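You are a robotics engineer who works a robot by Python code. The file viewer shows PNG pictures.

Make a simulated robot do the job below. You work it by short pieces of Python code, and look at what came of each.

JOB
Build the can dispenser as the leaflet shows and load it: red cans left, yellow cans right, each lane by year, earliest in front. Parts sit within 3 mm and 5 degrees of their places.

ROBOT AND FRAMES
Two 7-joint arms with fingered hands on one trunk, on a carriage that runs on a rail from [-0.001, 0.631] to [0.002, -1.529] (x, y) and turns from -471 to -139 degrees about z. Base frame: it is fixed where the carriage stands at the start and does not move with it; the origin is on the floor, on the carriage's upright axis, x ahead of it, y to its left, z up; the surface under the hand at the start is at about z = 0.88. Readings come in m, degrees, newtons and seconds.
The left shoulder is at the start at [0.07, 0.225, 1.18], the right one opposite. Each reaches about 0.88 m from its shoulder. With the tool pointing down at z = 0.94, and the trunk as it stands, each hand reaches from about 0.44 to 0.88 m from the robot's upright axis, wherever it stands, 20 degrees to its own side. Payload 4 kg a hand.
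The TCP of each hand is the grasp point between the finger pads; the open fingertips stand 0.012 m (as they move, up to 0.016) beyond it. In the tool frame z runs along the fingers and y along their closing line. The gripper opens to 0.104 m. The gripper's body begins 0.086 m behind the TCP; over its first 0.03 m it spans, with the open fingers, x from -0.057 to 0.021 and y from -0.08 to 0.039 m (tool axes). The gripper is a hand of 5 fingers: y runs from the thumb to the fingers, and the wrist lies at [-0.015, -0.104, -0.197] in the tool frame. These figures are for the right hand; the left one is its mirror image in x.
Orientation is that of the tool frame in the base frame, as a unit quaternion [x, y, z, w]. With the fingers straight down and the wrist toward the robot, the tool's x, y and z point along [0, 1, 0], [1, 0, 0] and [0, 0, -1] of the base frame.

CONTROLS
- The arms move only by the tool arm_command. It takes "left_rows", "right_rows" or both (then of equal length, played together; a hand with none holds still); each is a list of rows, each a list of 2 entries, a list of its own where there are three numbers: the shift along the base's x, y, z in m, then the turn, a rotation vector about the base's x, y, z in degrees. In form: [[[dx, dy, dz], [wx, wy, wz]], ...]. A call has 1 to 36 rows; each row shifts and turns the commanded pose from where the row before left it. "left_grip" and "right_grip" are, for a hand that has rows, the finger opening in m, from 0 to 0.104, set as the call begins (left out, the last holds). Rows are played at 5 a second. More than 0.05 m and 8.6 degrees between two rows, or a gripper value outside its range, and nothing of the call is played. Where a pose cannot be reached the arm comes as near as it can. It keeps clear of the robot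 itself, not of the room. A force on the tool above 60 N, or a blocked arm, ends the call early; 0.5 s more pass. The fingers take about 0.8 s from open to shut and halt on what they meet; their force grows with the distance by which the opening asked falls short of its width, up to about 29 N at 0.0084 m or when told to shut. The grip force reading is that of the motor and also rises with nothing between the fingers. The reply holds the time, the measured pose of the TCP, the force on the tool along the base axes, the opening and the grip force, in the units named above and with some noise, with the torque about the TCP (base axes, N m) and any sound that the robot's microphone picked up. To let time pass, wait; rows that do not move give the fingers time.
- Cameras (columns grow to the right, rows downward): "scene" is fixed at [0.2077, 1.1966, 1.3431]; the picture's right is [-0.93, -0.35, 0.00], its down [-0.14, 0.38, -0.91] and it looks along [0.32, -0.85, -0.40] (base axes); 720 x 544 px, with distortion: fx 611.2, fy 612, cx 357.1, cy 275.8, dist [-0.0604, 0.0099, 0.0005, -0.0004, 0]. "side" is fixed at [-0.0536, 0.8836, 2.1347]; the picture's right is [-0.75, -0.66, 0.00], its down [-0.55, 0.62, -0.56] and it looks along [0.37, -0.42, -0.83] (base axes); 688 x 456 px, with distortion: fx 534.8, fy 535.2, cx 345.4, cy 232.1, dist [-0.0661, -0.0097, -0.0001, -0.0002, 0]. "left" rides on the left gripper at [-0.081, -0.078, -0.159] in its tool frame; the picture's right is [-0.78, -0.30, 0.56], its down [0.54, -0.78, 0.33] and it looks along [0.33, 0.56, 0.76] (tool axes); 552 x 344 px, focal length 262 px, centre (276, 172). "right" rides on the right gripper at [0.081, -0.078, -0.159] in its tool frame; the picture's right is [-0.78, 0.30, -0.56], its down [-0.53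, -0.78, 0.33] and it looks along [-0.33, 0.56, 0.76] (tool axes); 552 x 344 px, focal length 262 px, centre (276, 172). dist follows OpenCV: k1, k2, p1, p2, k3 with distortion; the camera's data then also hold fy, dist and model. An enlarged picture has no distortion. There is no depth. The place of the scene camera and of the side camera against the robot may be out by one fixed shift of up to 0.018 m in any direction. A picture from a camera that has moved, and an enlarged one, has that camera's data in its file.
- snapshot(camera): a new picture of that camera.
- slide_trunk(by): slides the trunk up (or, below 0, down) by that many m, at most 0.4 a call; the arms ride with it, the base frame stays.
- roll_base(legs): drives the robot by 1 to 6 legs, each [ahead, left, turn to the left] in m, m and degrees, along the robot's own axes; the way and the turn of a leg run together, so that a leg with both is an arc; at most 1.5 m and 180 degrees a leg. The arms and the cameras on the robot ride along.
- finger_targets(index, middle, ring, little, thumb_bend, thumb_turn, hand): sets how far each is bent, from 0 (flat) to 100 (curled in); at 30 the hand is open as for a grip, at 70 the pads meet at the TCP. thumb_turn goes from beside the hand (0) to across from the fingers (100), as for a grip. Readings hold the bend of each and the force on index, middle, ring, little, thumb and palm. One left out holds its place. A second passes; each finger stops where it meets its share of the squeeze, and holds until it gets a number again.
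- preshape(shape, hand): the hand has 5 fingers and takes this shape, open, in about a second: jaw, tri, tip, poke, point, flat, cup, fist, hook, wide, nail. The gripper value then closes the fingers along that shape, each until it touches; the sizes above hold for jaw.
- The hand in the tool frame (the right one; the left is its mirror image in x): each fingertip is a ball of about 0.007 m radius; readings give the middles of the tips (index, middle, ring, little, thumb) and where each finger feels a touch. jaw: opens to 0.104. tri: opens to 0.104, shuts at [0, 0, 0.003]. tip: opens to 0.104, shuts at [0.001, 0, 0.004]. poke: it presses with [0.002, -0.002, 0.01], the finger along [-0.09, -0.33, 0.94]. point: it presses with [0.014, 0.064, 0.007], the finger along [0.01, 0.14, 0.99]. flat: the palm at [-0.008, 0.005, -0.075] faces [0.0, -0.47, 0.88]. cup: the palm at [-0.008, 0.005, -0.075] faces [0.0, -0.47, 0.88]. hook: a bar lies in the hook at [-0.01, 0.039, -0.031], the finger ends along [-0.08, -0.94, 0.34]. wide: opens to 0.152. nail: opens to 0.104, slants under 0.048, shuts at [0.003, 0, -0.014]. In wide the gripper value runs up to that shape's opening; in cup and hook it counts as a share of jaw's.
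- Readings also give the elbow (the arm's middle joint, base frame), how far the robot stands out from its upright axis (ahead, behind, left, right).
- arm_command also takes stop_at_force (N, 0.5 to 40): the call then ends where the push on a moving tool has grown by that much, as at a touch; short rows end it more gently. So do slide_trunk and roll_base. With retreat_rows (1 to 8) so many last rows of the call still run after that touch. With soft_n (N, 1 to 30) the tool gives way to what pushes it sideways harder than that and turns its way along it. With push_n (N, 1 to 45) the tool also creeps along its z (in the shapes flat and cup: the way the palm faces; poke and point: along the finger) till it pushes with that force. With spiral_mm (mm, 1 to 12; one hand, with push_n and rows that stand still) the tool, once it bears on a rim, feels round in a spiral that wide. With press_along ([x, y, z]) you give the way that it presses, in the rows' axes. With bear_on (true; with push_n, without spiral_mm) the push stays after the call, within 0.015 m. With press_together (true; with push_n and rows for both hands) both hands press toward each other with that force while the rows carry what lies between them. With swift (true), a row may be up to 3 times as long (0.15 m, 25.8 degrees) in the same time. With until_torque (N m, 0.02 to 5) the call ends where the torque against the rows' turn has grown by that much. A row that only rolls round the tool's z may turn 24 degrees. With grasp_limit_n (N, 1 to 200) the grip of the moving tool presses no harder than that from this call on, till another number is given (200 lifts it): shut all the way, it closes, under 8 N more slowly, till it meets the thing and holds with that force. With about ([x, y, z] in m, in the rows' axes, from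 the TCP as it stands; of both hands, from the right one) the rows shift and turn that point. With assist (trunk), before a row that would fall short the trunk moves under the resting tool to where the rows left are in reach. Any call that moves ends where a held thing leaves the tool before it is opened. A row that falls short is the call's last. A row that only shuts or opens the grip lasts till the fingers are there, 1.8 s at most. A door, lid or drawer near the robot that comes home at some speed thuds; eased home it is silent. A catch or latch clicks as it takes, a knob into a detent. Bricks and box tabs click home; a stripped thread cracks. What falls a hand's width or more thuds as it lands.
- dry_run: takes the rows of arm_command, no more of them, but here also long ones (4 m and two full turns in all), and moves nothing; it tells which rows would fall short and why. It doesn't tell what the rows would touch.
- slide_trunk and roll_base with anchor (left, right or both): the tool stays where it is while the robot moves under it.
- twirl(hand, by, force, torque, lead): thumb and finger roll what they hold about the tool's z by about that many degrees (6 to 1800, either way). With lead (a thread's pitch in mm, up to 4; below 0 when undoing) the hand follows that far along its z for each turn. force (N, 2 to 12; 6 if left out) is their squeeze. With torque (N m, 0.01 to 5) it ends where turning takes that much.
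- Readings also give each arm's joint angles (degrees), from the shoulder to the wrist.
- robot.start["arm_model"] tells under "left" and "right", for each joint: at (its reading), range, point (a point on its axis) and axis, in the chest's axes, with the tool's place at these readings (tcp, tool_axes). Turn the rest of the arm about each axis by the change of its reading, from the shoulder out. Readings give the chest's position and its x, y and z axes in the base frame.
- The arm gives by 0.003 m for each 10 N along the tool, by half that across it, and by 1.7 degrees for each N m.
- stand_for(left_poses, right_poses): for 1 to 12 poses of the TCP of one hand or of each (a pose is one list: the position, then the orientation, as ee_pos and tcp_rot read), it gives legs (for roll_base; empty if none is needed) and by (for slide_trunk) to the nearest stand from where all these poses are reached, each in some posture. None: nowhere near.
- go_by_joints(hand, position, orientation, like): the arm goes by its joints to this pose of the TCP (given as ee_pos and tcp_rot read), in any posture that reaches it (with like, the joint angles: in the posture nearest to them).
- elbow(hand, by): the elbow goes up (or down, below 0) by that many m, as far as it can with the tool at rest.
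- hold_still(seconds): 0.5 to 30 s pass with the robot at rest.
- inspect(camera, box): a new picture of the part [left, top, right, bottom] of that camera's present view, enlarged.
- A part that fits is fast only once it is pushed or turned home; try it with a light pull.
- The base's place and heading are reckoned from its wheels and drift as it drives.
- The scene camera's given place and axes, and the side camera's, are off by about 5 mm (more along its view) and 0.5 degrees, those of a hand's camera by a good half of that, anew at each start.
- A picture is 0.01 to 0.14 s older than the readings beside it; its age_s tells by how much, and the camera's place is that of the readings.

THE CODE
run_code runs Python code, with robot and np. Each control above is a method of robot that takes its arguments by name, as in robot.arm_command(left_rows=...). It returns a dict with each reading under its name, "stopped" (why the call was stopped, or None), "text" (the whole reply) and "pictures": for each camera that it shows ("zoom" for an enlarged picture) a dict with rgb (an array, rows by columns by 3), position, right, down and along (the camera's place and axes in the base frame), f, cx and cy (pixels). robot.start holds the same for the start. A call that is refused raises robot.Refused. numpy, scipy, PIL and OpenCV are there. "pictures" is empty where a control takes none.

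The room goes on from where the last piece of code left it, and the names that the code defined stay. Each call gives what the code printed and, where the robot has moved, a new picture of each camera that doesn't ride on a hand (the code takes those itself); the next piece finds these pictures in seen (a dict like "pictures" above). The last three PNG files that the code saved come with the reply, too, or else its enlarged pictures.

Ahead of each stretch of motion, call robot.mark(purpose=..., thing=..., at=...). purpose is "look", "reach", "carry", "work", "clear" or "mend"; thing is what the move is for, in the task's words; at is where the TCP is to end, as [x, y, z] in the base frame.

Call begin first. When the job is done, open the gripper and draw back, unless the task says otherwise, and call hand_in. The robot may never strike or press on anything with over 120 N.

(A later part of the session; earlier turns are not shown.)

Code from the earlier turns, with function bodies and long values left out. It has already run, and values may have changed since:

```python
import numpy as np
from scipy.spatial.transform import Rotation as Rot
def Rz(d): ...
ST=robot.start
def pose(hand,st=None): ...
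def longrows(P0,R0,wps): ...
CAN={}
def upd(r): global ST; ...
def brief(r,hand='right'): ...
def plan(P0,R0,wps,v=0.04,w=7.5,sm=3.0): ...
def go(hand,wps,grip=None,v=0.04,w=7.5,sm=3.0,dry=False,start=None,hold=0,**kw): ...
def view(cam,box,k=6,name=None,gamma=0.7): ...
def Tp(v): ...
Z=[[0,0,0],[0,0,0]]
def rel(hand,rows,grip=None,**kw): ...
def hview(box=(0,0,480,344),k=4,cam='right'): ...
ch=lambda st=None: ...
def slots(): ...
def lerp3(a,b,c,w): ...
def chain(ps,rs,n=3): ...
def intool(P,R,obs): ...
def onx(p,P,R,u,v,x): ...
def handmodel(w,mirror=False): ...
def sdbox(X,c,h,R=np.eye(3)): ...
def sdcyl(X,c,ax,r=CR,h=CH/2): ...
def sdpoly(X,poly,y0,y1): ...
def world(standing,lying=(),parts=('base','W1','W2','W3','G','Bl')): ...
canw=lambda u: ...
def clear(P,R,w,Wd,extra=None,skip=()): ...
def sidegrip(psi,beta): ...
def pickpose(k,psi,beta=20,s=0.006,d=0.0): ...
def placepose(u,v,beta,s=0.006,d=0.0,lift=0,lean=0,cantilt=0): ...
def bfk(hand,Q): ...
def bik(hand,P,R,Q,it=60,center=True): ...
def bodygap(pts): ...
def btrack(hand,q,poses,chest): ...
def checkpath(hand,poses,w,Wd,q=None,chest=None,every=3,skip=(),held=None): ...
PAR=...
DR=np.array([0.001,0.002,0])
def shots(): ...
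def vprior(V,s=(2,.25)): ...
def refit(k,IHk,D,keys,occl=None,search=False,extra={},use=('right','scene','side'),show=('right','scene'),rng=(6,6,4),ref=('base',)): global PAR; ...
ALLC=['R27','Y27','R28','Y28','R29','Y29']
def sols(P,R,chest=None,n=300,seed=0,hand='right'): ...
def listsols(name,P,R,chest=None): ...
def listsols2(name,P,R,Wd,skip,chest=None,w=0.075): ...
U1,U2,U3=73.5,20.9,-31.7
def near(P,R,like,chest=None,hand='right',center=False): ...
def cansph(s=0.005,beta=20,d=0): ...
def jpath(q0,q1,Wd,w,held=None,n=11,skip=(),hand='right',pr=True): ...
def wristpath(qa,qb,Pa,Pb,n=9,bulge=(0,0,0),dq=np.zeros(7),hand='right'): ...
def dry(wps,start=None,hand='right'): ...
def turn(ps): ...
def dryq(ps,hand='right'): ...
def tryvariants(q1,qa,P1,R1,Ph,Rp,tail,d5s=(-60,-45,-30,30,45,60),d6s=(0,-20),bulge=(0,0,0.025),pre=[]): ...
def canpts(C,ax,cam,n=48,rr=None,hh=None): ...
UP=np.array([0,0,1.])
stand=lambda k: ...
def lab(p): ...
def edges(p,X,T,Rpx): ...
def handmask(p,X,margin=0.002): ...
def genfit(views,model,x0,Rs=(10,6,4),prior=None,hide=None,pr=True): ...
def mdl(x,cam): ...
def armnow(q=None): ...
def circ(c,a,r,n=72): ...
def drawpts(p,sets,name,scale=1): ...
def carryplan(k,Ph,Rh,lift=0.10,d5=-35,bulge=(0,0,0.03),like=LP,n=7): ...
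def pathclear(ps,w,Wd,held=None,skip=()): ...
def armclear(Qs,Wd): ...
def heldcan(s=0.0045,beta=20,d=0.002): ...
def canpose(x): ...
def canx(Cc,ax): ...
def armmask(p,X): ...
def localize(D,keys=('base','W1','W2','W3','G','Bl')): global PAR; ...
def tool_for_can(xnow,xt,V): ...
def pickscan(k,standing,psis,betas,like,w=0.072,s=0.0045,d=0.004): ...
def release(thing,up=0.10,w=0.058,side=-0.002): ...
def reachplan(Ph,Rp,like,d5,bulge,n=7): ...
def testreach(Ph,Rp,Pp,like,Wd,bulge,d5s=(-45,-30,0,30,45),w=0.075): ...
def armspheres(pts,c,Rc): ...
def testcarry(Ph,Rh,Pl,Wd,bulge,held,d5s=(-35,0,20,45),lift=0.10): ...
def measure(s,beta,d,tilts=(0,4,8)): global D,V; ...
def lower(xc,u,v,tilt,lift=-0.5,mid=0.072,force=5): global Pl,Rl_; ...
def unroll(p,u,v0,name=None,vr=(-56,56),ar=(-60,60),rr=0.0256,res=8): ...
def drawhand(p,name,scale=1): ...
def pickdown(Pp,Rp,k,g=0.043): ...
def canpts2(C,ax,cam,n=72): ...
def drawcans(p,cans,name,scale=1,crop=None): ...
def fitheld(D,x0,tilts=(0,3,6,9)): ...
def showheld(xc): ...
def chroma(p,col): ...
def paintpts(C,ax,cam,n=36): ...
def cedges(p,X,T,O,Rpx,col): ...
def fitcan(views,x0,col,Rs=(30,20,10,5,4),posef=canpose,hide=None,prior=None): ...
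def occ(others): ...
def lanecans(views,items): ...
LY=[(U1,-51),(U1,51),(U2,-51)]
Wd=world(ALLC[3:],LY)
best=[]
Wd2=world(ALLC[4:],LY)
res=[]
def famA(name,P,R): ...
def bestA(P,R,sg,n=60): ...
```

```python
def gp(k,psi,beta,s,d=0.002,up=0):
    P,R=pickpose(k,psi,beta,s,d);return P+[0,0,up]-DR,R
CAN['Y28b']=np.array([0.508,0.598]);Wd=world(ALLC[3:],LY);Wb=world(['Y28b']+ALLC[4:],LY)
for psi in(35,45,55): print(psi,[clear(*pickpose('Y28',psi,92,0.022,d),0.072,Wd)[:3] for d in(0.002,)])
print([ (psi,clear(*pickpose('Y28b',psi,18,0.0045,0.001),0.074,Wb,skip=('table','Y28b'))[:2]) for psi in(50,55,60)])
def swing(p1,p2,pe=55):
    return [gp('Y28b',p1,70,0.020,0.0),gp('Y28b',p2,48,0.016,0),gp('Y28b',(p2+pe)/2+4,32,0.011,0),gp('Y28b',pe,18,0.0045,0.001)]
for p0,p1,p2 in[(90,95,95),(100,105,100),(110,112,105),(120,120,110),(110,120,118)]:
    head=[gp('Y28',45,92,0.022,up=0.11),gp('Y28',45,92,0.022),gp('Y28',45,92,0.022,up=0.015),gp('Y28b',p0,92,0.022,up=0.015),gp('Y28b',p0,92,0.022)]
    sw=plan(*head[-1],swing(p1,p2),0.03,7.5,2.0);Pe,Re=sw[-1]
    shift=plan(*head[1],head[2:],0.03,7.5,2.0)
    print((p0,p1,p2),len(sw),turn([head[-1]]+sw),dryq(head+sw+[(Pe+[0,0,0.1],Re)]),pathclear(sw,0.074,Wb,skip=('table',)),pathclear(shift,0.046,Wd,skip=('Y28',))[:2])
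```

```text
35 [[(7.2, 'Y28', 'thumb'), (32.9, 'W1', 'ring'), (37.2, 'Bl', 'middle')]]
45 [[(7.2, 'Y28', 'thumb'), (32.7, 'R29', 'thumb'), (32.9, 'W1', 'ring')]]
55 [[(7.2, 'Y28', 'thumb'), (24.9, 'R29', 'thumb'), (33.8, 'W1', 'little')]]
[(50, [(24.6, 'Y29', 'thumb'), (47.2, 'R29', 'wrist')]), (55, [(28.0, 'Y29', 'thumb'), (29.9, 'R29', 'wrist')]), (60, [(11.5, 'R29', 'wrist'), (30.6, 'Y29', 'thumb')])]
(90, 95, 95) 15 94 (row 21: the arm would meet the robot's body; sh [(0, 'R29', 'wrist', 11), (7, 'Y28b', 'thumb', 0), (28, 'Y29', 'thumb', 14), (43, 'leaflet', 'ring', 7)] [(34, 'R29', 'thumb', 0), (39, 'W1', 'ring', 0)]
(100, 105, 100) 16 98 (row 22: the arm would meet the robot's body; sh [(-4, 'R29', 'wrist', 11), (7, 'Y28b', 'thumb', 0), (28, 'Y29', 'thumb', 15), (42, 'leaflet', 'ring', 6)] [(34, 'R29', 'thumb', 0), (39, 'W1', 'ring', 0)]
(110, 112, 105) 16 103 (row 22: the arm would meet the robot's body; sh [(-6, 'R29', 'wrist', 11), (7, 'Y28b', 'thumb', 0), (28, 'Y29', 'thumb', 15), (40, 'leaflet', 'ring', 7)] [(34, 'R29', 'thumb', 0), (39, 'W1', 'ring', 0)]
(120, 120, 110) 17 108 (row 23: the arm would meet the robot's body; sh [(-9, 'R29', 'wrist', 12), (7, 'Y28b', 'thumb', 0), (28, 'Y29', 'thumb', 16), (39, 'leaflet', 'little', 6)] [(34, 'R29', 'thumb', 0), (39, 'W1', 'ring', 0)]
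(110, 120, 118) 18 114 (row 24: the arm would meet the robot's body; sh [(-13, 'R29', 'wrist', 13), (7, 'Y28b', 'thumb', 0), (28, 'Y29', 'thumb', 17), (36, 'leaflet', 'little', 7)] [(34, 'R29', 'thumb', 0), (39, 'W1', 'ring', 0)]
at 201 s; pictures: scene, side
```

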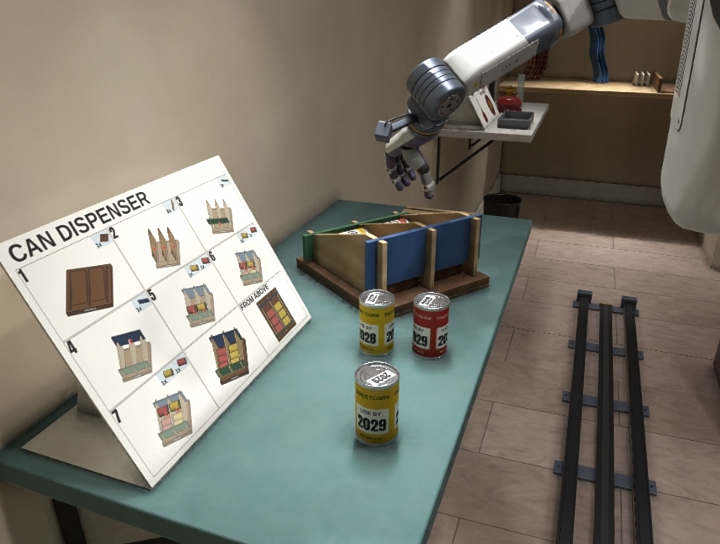

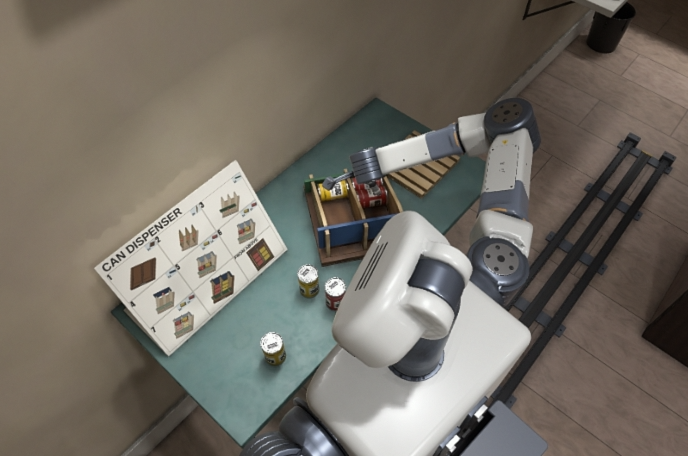

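```python
res=[]
for x_ in np.arange(0.49,0.535,0.008):
    for y_ in np.arange(0.67,0.75,0.01):
        CAN['Y28b']=np.array([x_,y_])
        for psi in range(80,100,3):
            P,R=pickpose('Y28b',psi,18,0.0045,0.001);c=clear(P,R,0.074,Wd2,skip=('table',))[0]
            if c[0]<14: continue
            q,e,m=near(P,R,[22,17,-62,77,-140,1,-114]);a=armclear(q[None],Wd2);res.append((min(c[0],a[0]),round(x_,3),round(y_,3),psi,c,a,q.round(0).tolist()))
for t in sorted(res)[::-1][:8]: print(t)
print('--- (b)')
CAN['Y28b']=np.array([0.495,0.55]);Wb=world(['Y28b']+ALLC[4:],LY)
for psi,beta,s in[(25,57,0.024),(28,53,0.026),(30,50,0.027)]:
    Ps,Rs_=gp('Y28',psi,beta,s,0.0);Phh=Ps+[0,0,0.08]
    for d5 in(-45,-30):
        wps,Qs=reachplan(Phh,Rs_,[80,22,-139,114,20,-88,-163],d5,(0.03,0.06,0.07));ps=plan(*pose('right'),wps,0.06,10,2.0)
        tail=[(Ps,Rs_),gp('Y28',psi,beta,s,0,up=0.012),gp('Y28b',psi,beta,s,0,up=0.012),gp('Y28b',psi,beta,s,0),gp('Y28b',psi+5,35,0.015,0),gp('Y28b',38,18,0.0045,0.001),gp('Y28b',38,18,0.0045,0.001,up=0.1)]
        print(psi,beta,d5,len(ps),turn(ps),dryq(ps+tail),clear(Ps+DR,Rs_,0.07,Wd)[:2],pathclear(tail[3:],0.074,Wb,skip=('table',))[:3])
```

```text
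(18, np.float64(0.514), np.float64(0.73), 98, (23.2, 'Y29', 'wrist'), (18, 'R29'), [46.0, 15.0, -97.0, 64.0, -130.0, -18.0, -96.0])
(17.7, np.float64(0.514), np.float64(0.74), 98, (17.7, 'Y29', 'wrist'), (23, 'R29'), [46.0, 13.0, -97.0, 63.0, -130.0, -17.0, -97.0])
(17, np.float64(0.522), np.float64(0.73), 95, (18.4, 'leaflet', 'ring'), (17, 'R29'), [43.0, 14.0, -91.0, 65.0, -131.0, -15.0, -100.0])
(16.6, np.float64(0.522), np.float64(0.74), 98, (16.6, 'leaflet', 'ring'), (26, 'R29'), [47.0, 12.0, -99.0, 61.0, -130.0, -18.0, -95.0])
(16.6, np.float64(0.522), np.float64(0.73), 98, (16.6, 'leaflet', 'ring'), (21, 'R29'), [48.0, 14.0, -99.0, 62.0, -130.0, -19.0, -95.0])
(16.6, np.float64(0.522), np.float64(0.72), 98, (16.6, 'leaflet', 'ring'), (17, 'R29'), [48.0, 15.0, -100.0, 63.0, -130.0, -20.0, -94.0])
(15, np.float64(0.514), np.float64(0.73), 95, (15.1, 'Y29', 'wrist'), (15, 'R29'), [41.0, 15.0, -90.0, 66.0, -131.0, -14.0, -102.0])
(15, np.float64(0.506), np.float64(0.73), 98, (16.8, 'Y29', 'wrist'), (15, 'R29'), [45.0, 15.0, -96.0, 66.0, -131.0, -17.0, -98.0])
--- (b)
25 57 -45 22 184 (row 17: the arm would meet the robot's body; sh [(7.5, 'Y28', 'thumb'), (12.4, 'R29', 'little')] [(9, 'Y28b', 'thumb', 0), (34, 'R29', 'palm', 2), (37, 'Y29', 'thumb', 1)]
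25 57 -30 21 175 (row 16: the arm would meet the robot's body; sh [(7.5, 'Y28', 'thumb'), (12.4, 'R29', 'little')] [(9, 'Y28b', 'thumb', 0), (34, 'R29', 'palm', 2), (37, 'Y29', 'thumb', 1)]
28 53 -45 21 178 (row 17: the arm would meet the robot's body; sh [(7.7, 'Y28', 'thumb'), (13.9, 'R29', 'little')] [(9, 'Y28b', 'thumb', 0), (34, 'R29', 'palm', 2), (39, 'Y29', 'thumb', 1)]
28 53 -30 20 168 (row 16: joint 5 at its end (1 is at the shoulde [(7.7, 'Y28', 'thumb'), (13.9, 'R29', 'little')] [(9, 'Y28b', 'thumb', 0), (34, 'R29', 'palm', 2), (39, 'Y29', 'thumb', 1)]
30 50 -45 21 173 (row 17: the arm would meet the robot's body; sh [(7.8, 'Y28', 'thumb'), (13.1, 'R29', 'palm')] [(9, 'Y28b', 'thumb', 0), (34, 'R29', 'palm', 2), (40, 'Y29', 'thumb', 1)]
30 50 -30 20 163 (row 16: the arm would meet the robot's body; sh [(7.8, 'Y28', 'thumb'), (13.1, 'R29', 'palm')] [(9, 'Y28b', 'thumb', 0), (34, 'R29', 'palm', 2), (40, 'Y29', 'thumb', 1)]
at 201 s; pictures: scene, side
```

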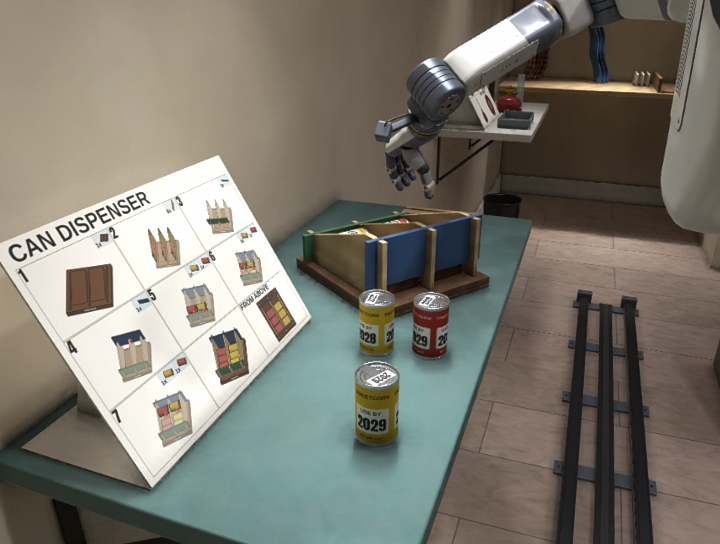

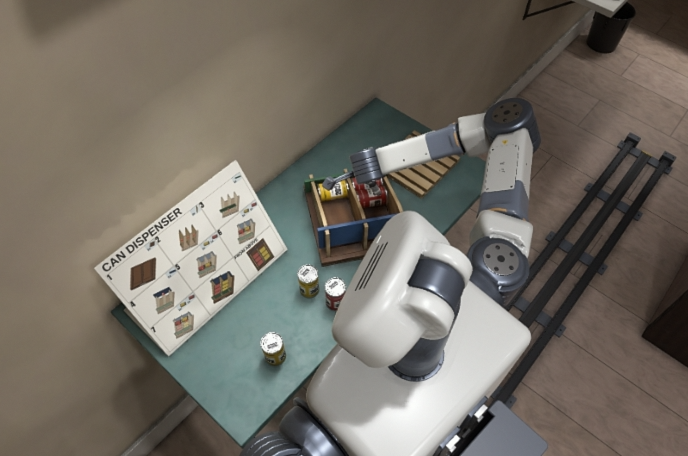

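```python
CAN['Y28b']=np.array([0.514,0.728]);Wb=world(['Y28b']+ALLC[4:],LY)
for b0 in(85,95,105):
  for p0 in(85,97,110):
    head=[gp('Y28',48,b0,0.022,up=0.11),gp('Y28',48,b0,0.022),gp('Y28',48,b0,0.022,up=0.015),gp('Y28b',p0,b0,0.022,up=0.015),gp('Y28b',p0,b0,0.022)]
    sw=plan(*head[-1],[gp('Y28b',(p0+97)/2,55,0.017,0),gp('Y28b',97,30,0.010,0),gp('Y28b',97,18,0.0045,0.001)],0.03,7.5,2.0);Pe,Re=sw[-1]
    shift=plan(*head[1],head[2:],0.03,7.5,2.0)
    print((b0,p0),len(sw),dryq(head[:2]+shift+sw+[(Pe+[0,0,0.1],Re)]),pathclear(sw,0.074,Wb,skip=('table',))[:3],pathclear(shift,0.046,Wd,skip=('Y28',))[:2])
```

```text
(85, 85) 12 ok [(7, 'Y28b', 'thumb', 0), (21, 'Y29', 'wrist', 9), (24, 'leaflet', 'ring', 11)] [(27, 'Y29', 'thumb', 6), (31, 'R29', 'thumb', 0)]
(85, 97) 11 ok [(7, 'Y28b', 'thumb', 0), (21, 'Y29', 'wrist', 8), (24, 'leaflet', 'ring', 10)] [(27, 'Y29', 'thumb', 6), (31, 'R29', 'thumb', 0)]
(85, 110) 12 ok [(7, 'Y28b', 'thumb', 0), (21, 'Y29', 'wrist', 9), (24, 'leaflet', 'ring', 11)] [(28, 'Y29', 'thumb', 6), (31, 'R29', 'thumb', 0)]
(95, 85) 13 (row 22: joint 5 at its end (1 is at the shoulde [(7, 'Y28b', 'thumb', 0), (21, 'Y29', 'wrist', 10), (24, 'leaflet', 'ring', 12)] [(28, 'Y29', 'thumb', 6), (33, 'R29', 'thumb', 0)]
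(95, 97) 13 ok [(7, 'Y28b', 'thumb', 0), (21, 'Y29', 'wrist', 10), (24, 'leaflet', 'ring', 12)] [(27, 'Y29', 'thumb', 6), (33, 'R29', 'thumb', 0)]
(95, 110) 13 ok [(7, 'Y28b', 'thumb', 0), (21, 'Y29', 'wrist', 10), (24, 'leaflet', 'ring', 12)] [(27, 'Y29', 'thumb', 6), (33, 'R29', 'thumb', 0)]
(105, 85) 14 (row 23: joint 5 at its end (1 is at the shoulde [(7, 'Y28b', 'thumb', 1), (21, 'Y29', 'wrist', 11), (24, 'leaflet', 'ring', 13)] [(28, 'Y29', 'thumb', 6), (35, 'R29', 'thumb', 0)]
(105, 97) 14 ok [(7, 'Y28b', 'thumb', 1), (21, 'Y29', 'wrist', 11), (24, 'leaflet', 'ring', 13)] [(27, 'Y29', 'thumb', 6), (35, 'R29', 'thumb', 0)]
(105, 110) 14 ok [(7, 'Y28b', 'thumb', 1), (21, 'Y29', 'wrist', 11), (24, 'leaflet', 'ring', 13)] [(26, 'Y29', 'thumb', 6), (35, 'R29', 'thumb', 0)]
at 201 s; pictures: scene, side
```

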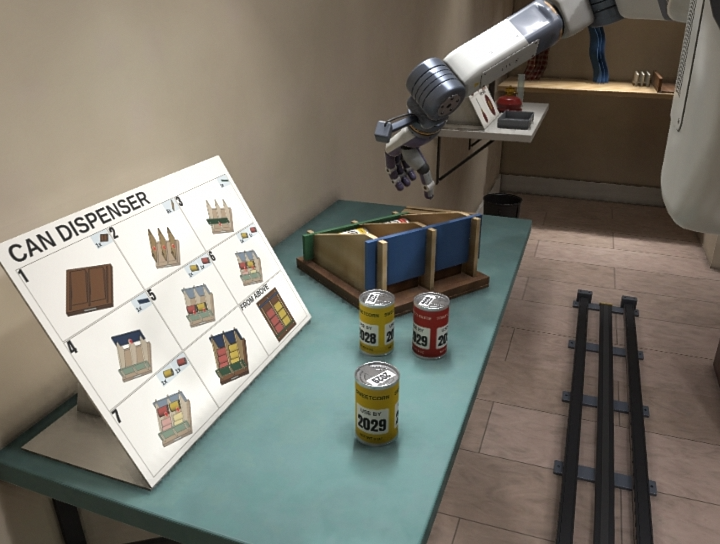

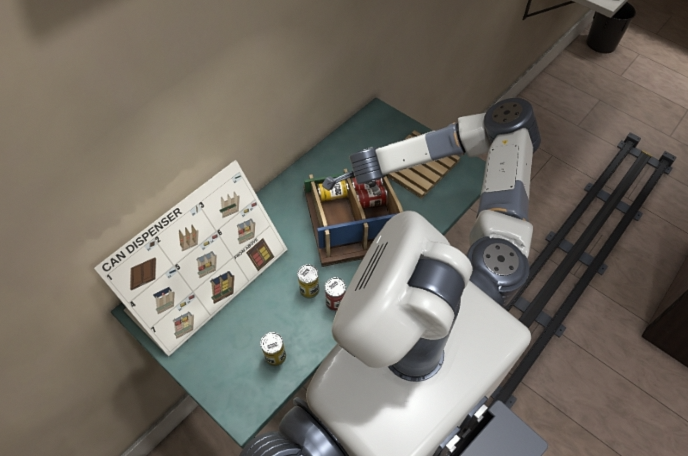

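```python
Pt,Rt=gp('Y28',46,86,0.022);P1,R1=pose('right')
Rm=Rot.from_rotvec(0.6*Rot.from_matrix(Rt@R1.T).as_rotvec()).as_matrix()@R1
wps=[(P1*0.35+Pt*0.65+[0,0,1.062-(P1[2]*0.35+Pt[2]*0.65)],Rm),(Pt+[0,0,0.085],Rt),(Pt+[0,0,0.03],Rt,0.018),(Pt,Rt,0.012)]
ps=plan(P1,R1,wps,0.04,7.5,3.0);pc=pathclear(ps,0.075,Wd);t=dryq(ps);print(len(ps),pc,t)
if t=='ok' and pc[0][0]>7:
    robot.mark(purpose='reach',thing='yellow 2028 can, by its top, as it stands too boxed in for a side grip',at=[float(x) for x in Pt])
    r=go('right',wps,grip=0.074,hold=1);print((pose('right')[0]-Pt).round(4))
    V=hview();PAR['v_'+V['id']][:3]=DR*1000;C=view('scene',[320,230,480,370],6)
    drawcans(V,[stand('Y28')],'a.png',0.5);drawcans(C,[stand('Y28'),stand('R29')],'b.png')
```

```text
16 [(8, 'Y28', 'thumb', 14), (23, 'W1', 'ring', 7), (27, 'Bl', 'middle', 7), (30, 'R29', 'thumb', 14)] ok
stop: None t 204.6 P [0.4606 0.4377 0.9422] phi -43.7 z [ 0.0512  0.048  -0.9975] F [-0.2, -0.3, 0.6] M [-0.07, 0.03, 0.0] w 0.0735 gf 0.0 ff [0.1, 0.0, 0.0, 0.0, 0.0, 0.1] q [73.1, 31.4, -116.5, 110.0, -149.2, 86.4, -42.8] chest [-0.0004, 0.6269, 1.3836]
[-0.0005  0.0015 -0.0015]
at 205 s; pictures: scene, side, a.png, b.png
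```

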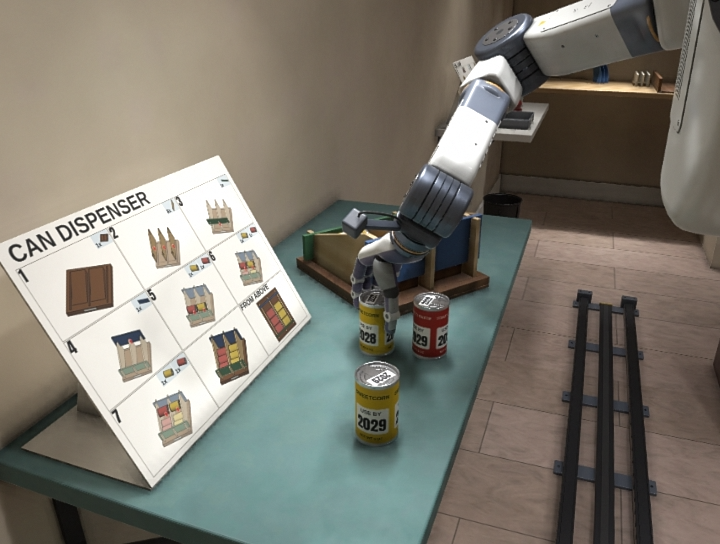

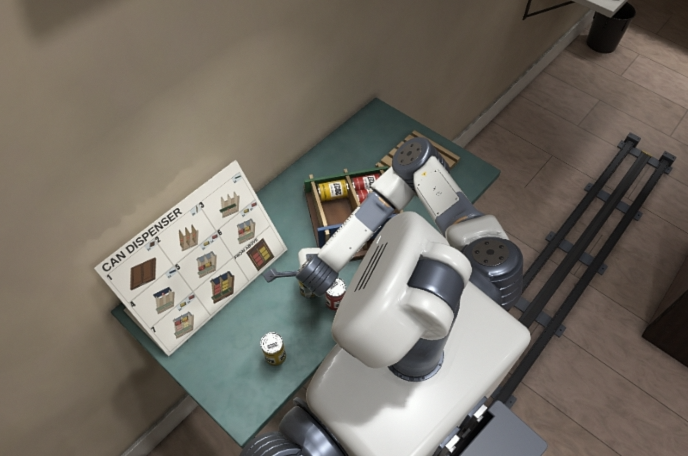

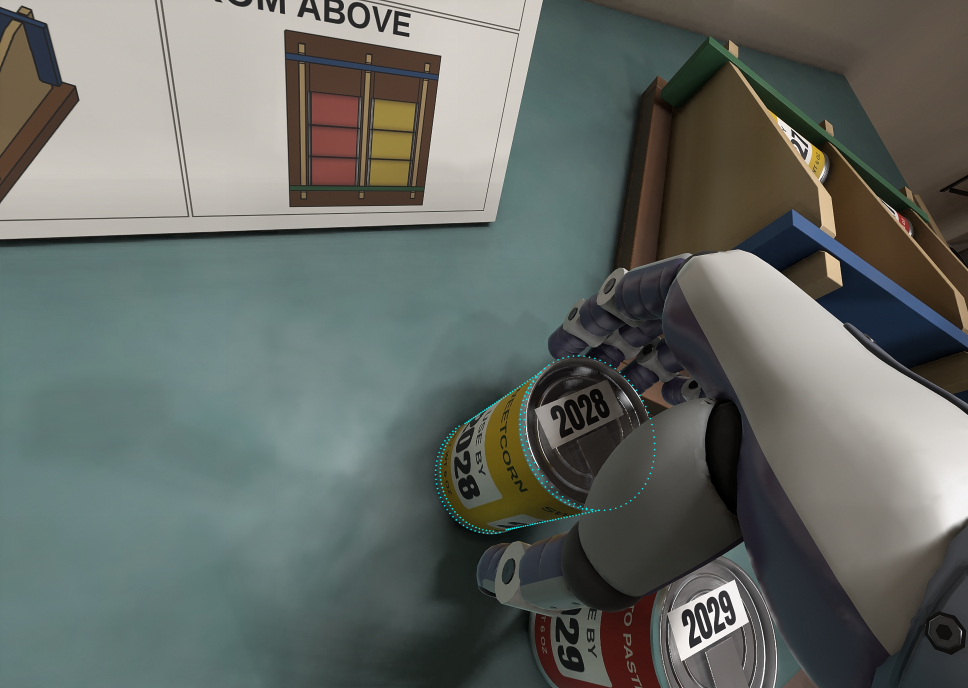

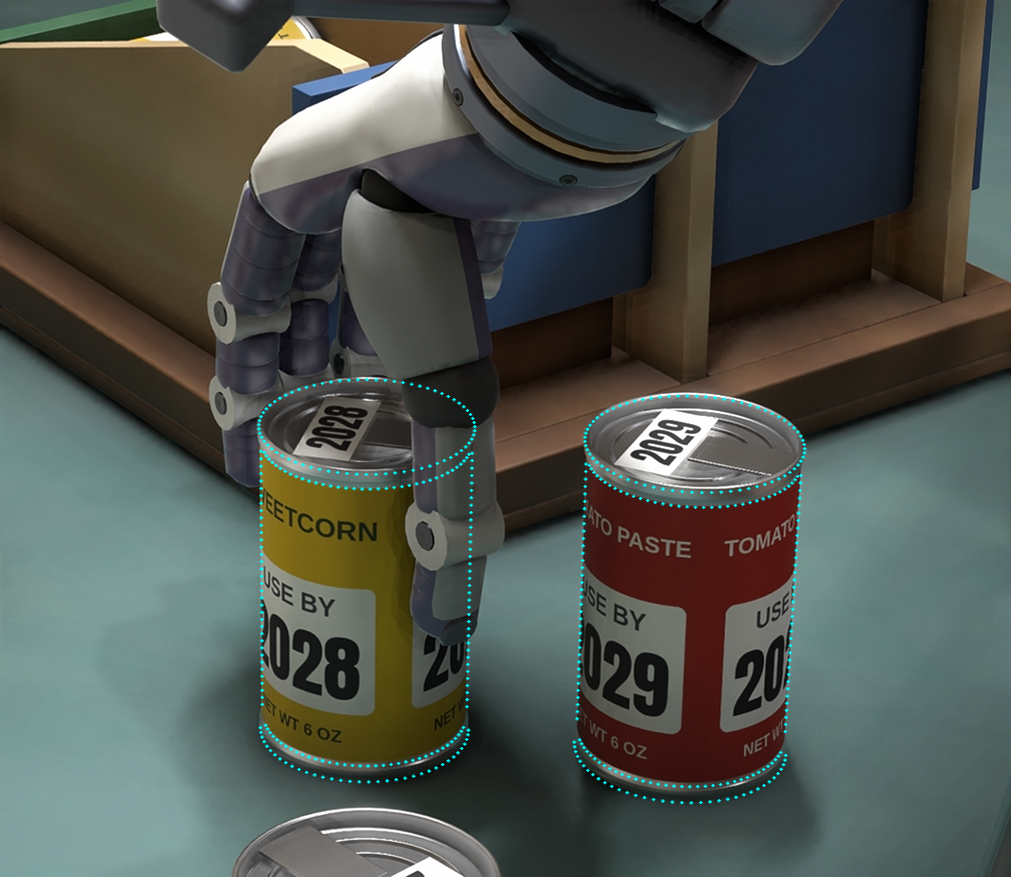

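```python
r=rel('right',[Z,Z],grip=0.040);print(np.array(ST['right_fingertips']).round(4))
V=hview();PAR['v_'+V['id']][:3]=DR*1000;C=view('scene',[320,230,480,370],6)
def uppose(x): 
    a=np.array([np.tan(np.radians(x[3])),np.tan(np.radians(x[4])),1]);return np.array(x[:3])/1000,a/np.linalg.norm(a)
xu=fitcan([V,C],np.r_[CAN['Y28']*1000,922,0,0],'Y',Rs=(14,8,4),posef=uppose)
drawcans(V,[uppose(xu)],'a.png',0.5);drawcans(C,[uppose(xu),stand('R29')],'b.png')
```

```text
stop: None t 206.1 P [0.4607 0.4378 0.9421] phi -43.7 z [ 0.0512  0.048  -0.9975] F [-0.2, 0.4, 0.2] M [-0.07, 0.01, 0.0] w 0.0416 gf 11.7 ff [10.5, 7.2, 0.4, 0.1, 18.2, 0.1] q [73.1, 31.3, -116.5, 110.0, -149.3, 86.5, -42.8] chest [-0.0003, 0.627, 1.3836]
[[ 0.0059  0.0299  0.0035]
 [-0.0111  0.0309  0.0035]
 [-0.0289  0.0239  0.0006]
 [-0.0418  0.0245 -0.0119]
 [-0.0003 -0.0303  0.0031]]
fit [460.2 437.8 923.4   0.    0.1] [('right', 73), ('scene', 79)] med 0.45
at 206 s; pictures: scene, side, a.png, b.png
```

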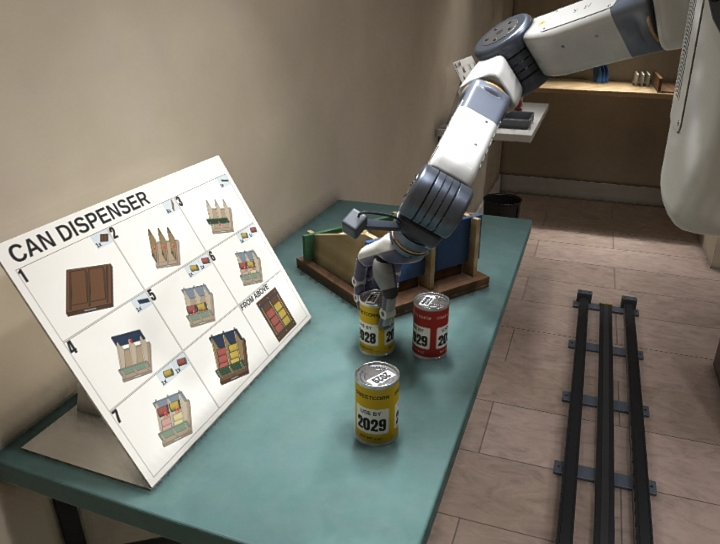

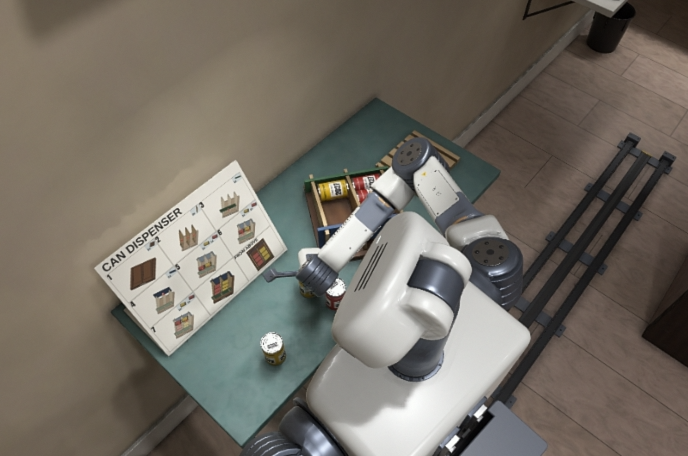

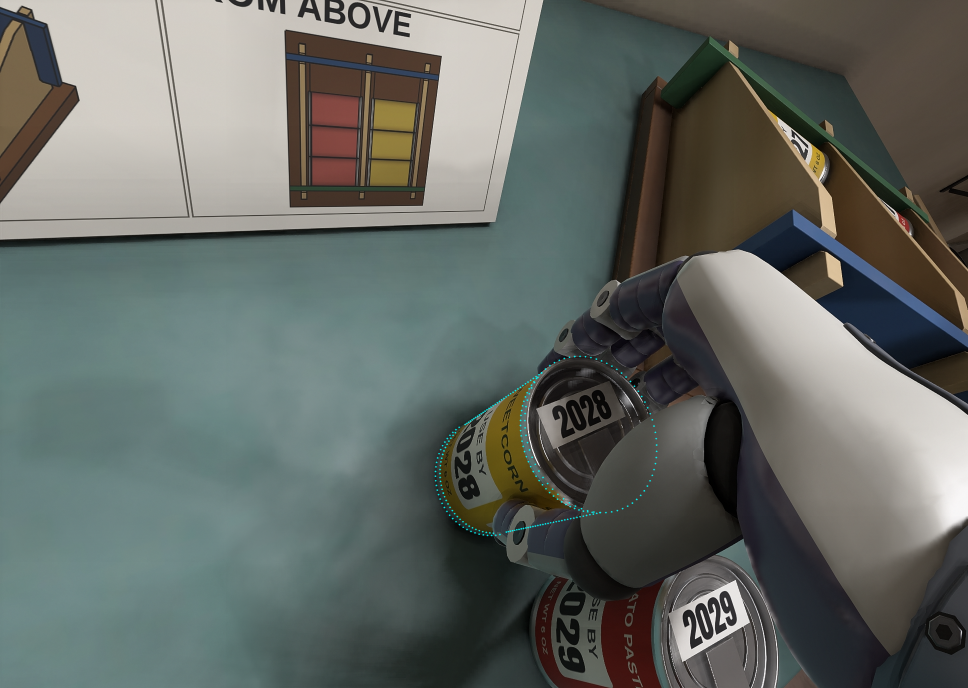

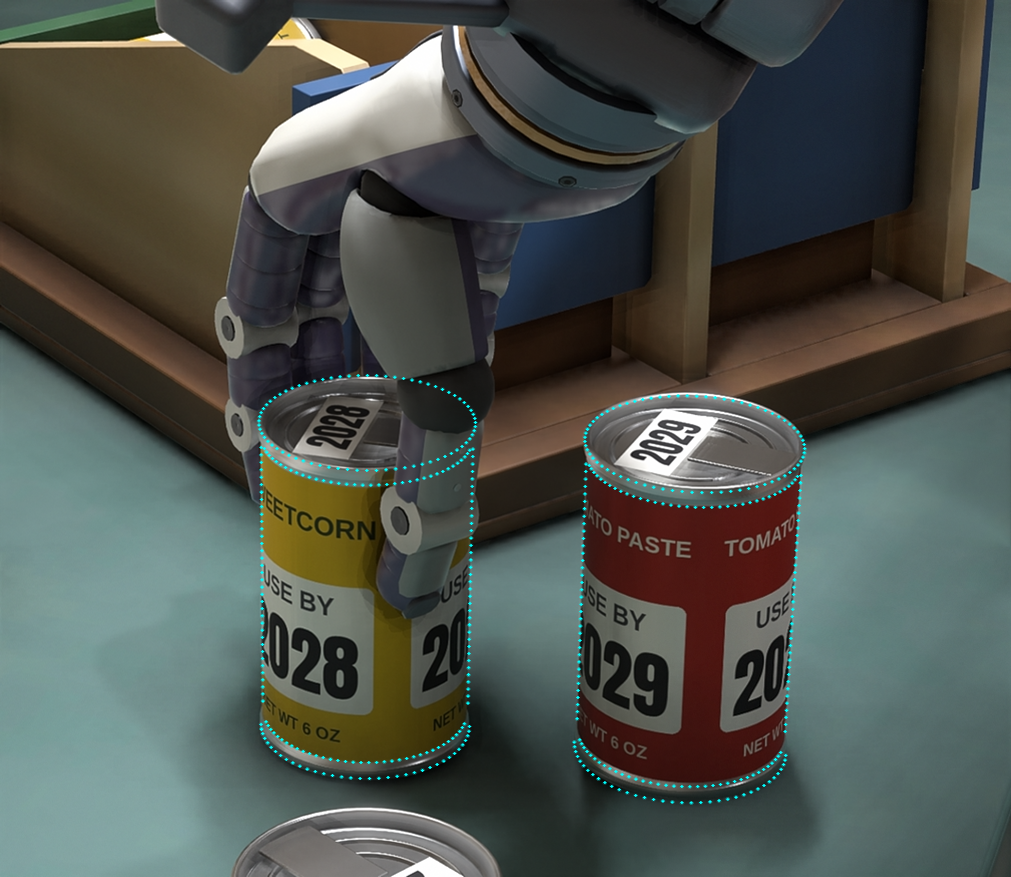

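```python
P1,R1=pose('right');Cc=np.r_[xu[:2]/1000,0]-DR;off=P1-Cc
def yawed(xy,a,up): return np.r_[xy,0]-DR+Rz(a)@off+[0,0,up],Rz(a)@R1
B=CAN['Y28b'];A_=xu[:2]/1000
wps=[yawed(A_,0,0.016)+(0.012,),yawed(A_*0.5+B*0.5+[0.012,0],26,0.028),yawed(B,54,0.018),yawed(B,54,0.005)+(0.007,),yawed(B,54,0.0)+(0.003,)]
ps=plan(P1,R1,wps,0.033,6.5,2.5);Pe,Re=gp('Y28b',97,18,0.0055,0.001)
sw=plan(*ps[-1],[gp('Y28b',99,55,0.017,0),gp('Y28b',97,30,0.011,0),(Pe,Re)],0.03,7.5,2.0)
t=dryq(ps+sw);pc=pathclear(ps,0.046,Wd,skip=('Y28',));print(len(ps),t,pc)
if t=='ok' and pc[0][0]>15:
    robot.mark(purpose='carry',thing='yellow 2028 can to a free spot where a side grip fits',at=[float(x) for x in ps[-1][0]])
    r=go('right',wps,v=0.033,w=6.5,sm=2.5,hold=2);print((pose('right')[0]-ps[-1][0]).round(4))
    V=hview();PAR['v_'+V['id']][:3]=DR*1000;C=view('scene',[180,340,340,500],5)
    xu2=fitcan([V,C],np.r_[B*1000,923,0,0],'Y',Rs=(20,14,8,4),posef=uppose)
    drawcans(V,[uppose(xu2)],'a.png',0.5);drawcans(C,[uppose(xu2)],'b.png')
```

```text
17 ok [(31, 'R29', 'thumb', 0), (38, 'W1', 'ring', 0), (38, 'Y29', 'thumb', 7), (43, 'Bl', 'ring', 0)]
stop: None t 210.1 P [0.5129 0.7288 0.942 ] phi 10.07 z [-0.0146  0.0696 -0.9975] F [-0.4, 0.7, -0.2] M [-0.03, 0.01, -0.02] w 0.0437 gf 12.8 ff [7.0, 4.9, 0.6, 0.0, 12.0, 0.1] q [73.1, -1.5, -113.9, 82.1, -146.7, 58.8, -82.9] chest [-0.0005, 0.6264, 1.3818]
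[ 0.0006  0.0004 -0.0001]
fit [512.6 728.8 926.   -0.4   0.9] [('right', 30), ('scene', 99)] med 0.5
at 210 s; pictures: scene, side, a.png, b.png
```

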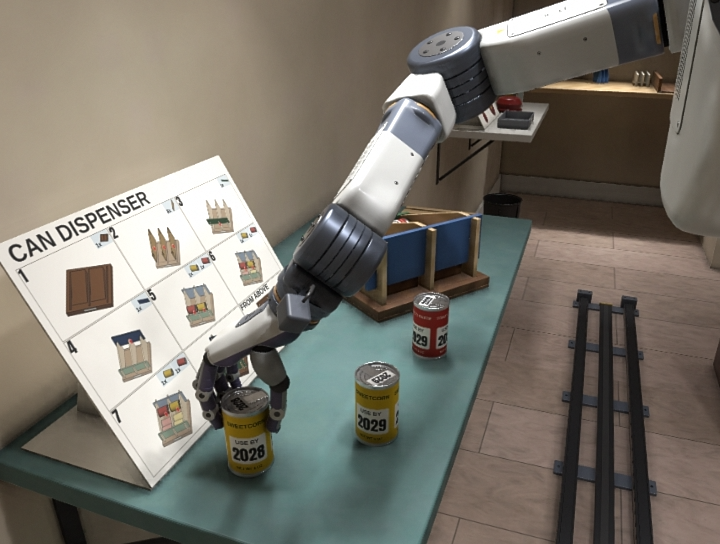

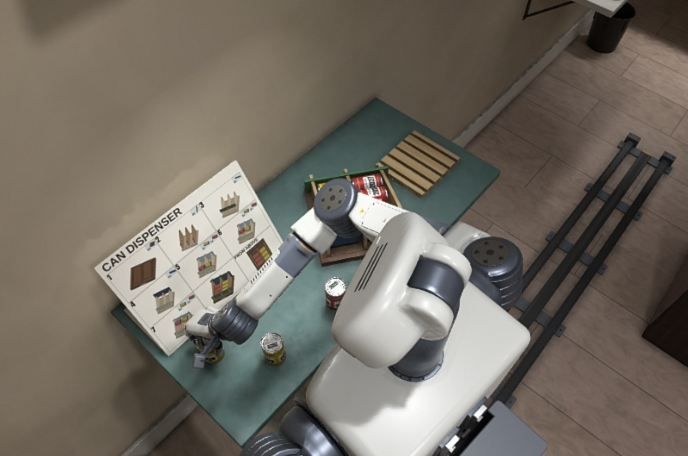

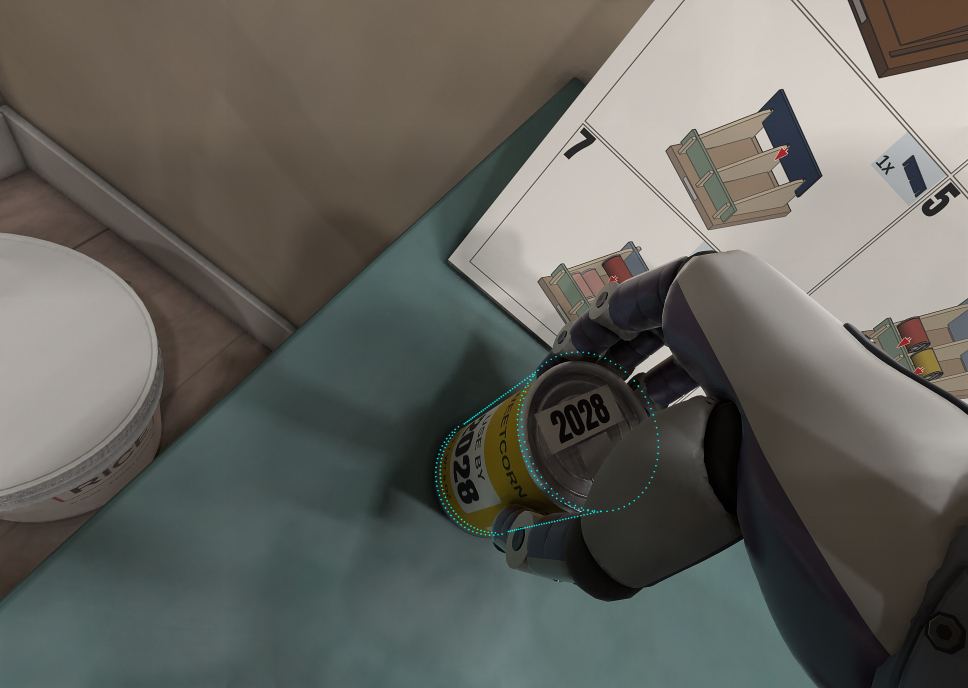

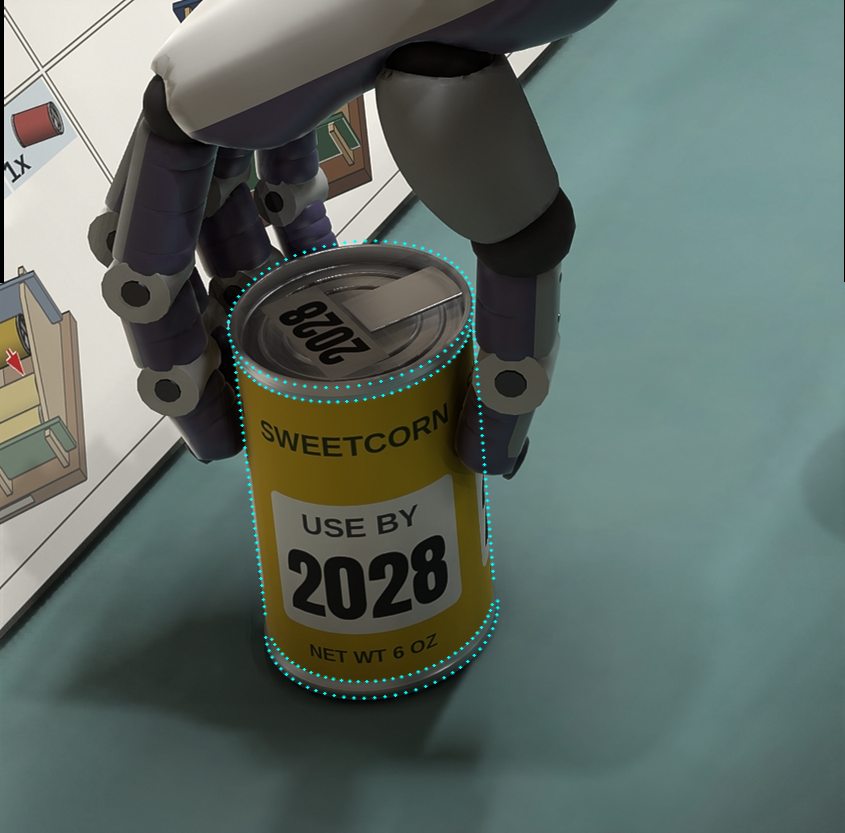

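```python
xs_=fitcan([V,C],B*1000,'Y',Rs=(14,8,4),posef=lambda x:(np.r_[x/1000,0.9232],UP));CAN['Y28b']=xs_/1000;Wb=world(['Y28b']+ALLC[4:],LY)
Pe,Re=gp('Y28b',97,18,0.0052,0.001);P1,R1=pose('right')
wps=[gp('Y28b',99,55,0.017,0),gp('Y28b',97,30,0.012,0),gp('Y28b',97,20,0.009,0.001),(Pe,Re,0.003,2)]
ps=plan(P1,R1,wps,0.03,7.0,2.0);t=dryq(ps);pc=pathclear(ps,0.076,Wb);print(len(ps),t,pc)
q=np.array(ST['right_joint angles'],float);T=btrack('right',q,ps,ch());print(T[-1][0].round(0),armclear(np.array([t_[0] for t_ in T]),Wb))
if t=='ok':
    robot.mark(purpose='reach',thing='yellow 2028 can, from the side',at=[float(x) for x in Pe])
    rows=[[[0,0,0],[0,0,0]]]+longrows(P1,R1,ps)+[[[0,0,0],[0,0,0]]]
    r=upd(robot.arm_command(right_rows=rows,right_grip=0.076));brief(r,'right');print((pose('right')[0]-Pe).round(4),armclear(np.array(ST['right_joint angles'])[None],Wb))
    V=hview();PAR['v_'+V['id']][:3]=DR*1000;C=view('scene',[190,270,470,500],4)
    xs2=fitcan([V,C],xs_,'Y',Rs=(14,8,4),posef=lambda x:(np.r_[x/1000,0.9232],UP))
    drawcans(V,[stand('Y28b')],'a.png',0.5);drawcans(C,[stand(k) for k in('Y28b','Y29','R29')],'b.png')
```

```text
fit [512.  727.3] [('right', 72), ('scene', 42)] med 0.91
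13 ok [(5, 'Y28b', 'thumb', 0), (5, 'table', 'little', 12), (20, 'Y29', 'wrist', 9), (26, 'leaflet', 'ring', 11)]
[  45.   16.  -95.   67. -130.  -16. -100.] (13, 'R29')
stop: None t 214.3 P [0.5102 0.7257 0.9272] phi 6.91 z [-0.1143  0.9433 -0.3117] F [0.9, -0.1, 0.4] M [0.0, 0.01, -0.01] w 0.0786 gf 0.0 ff [0.0, 0.0, 0.0, 0.0, 0.0, 0.0] q [41.2, 16.1, -88.6, 66.7, -143.4, -13.3, -90.2] chest [0.0, 0.6272, 1.3847]
[-0.0007 -0.0006  0.0003] (13, 'R29')
fit [513.2 726.9] [('right', 76), ('scene', 124)] med 1.5
at 214 s; pictures: scene, side, a.png, b.png
```

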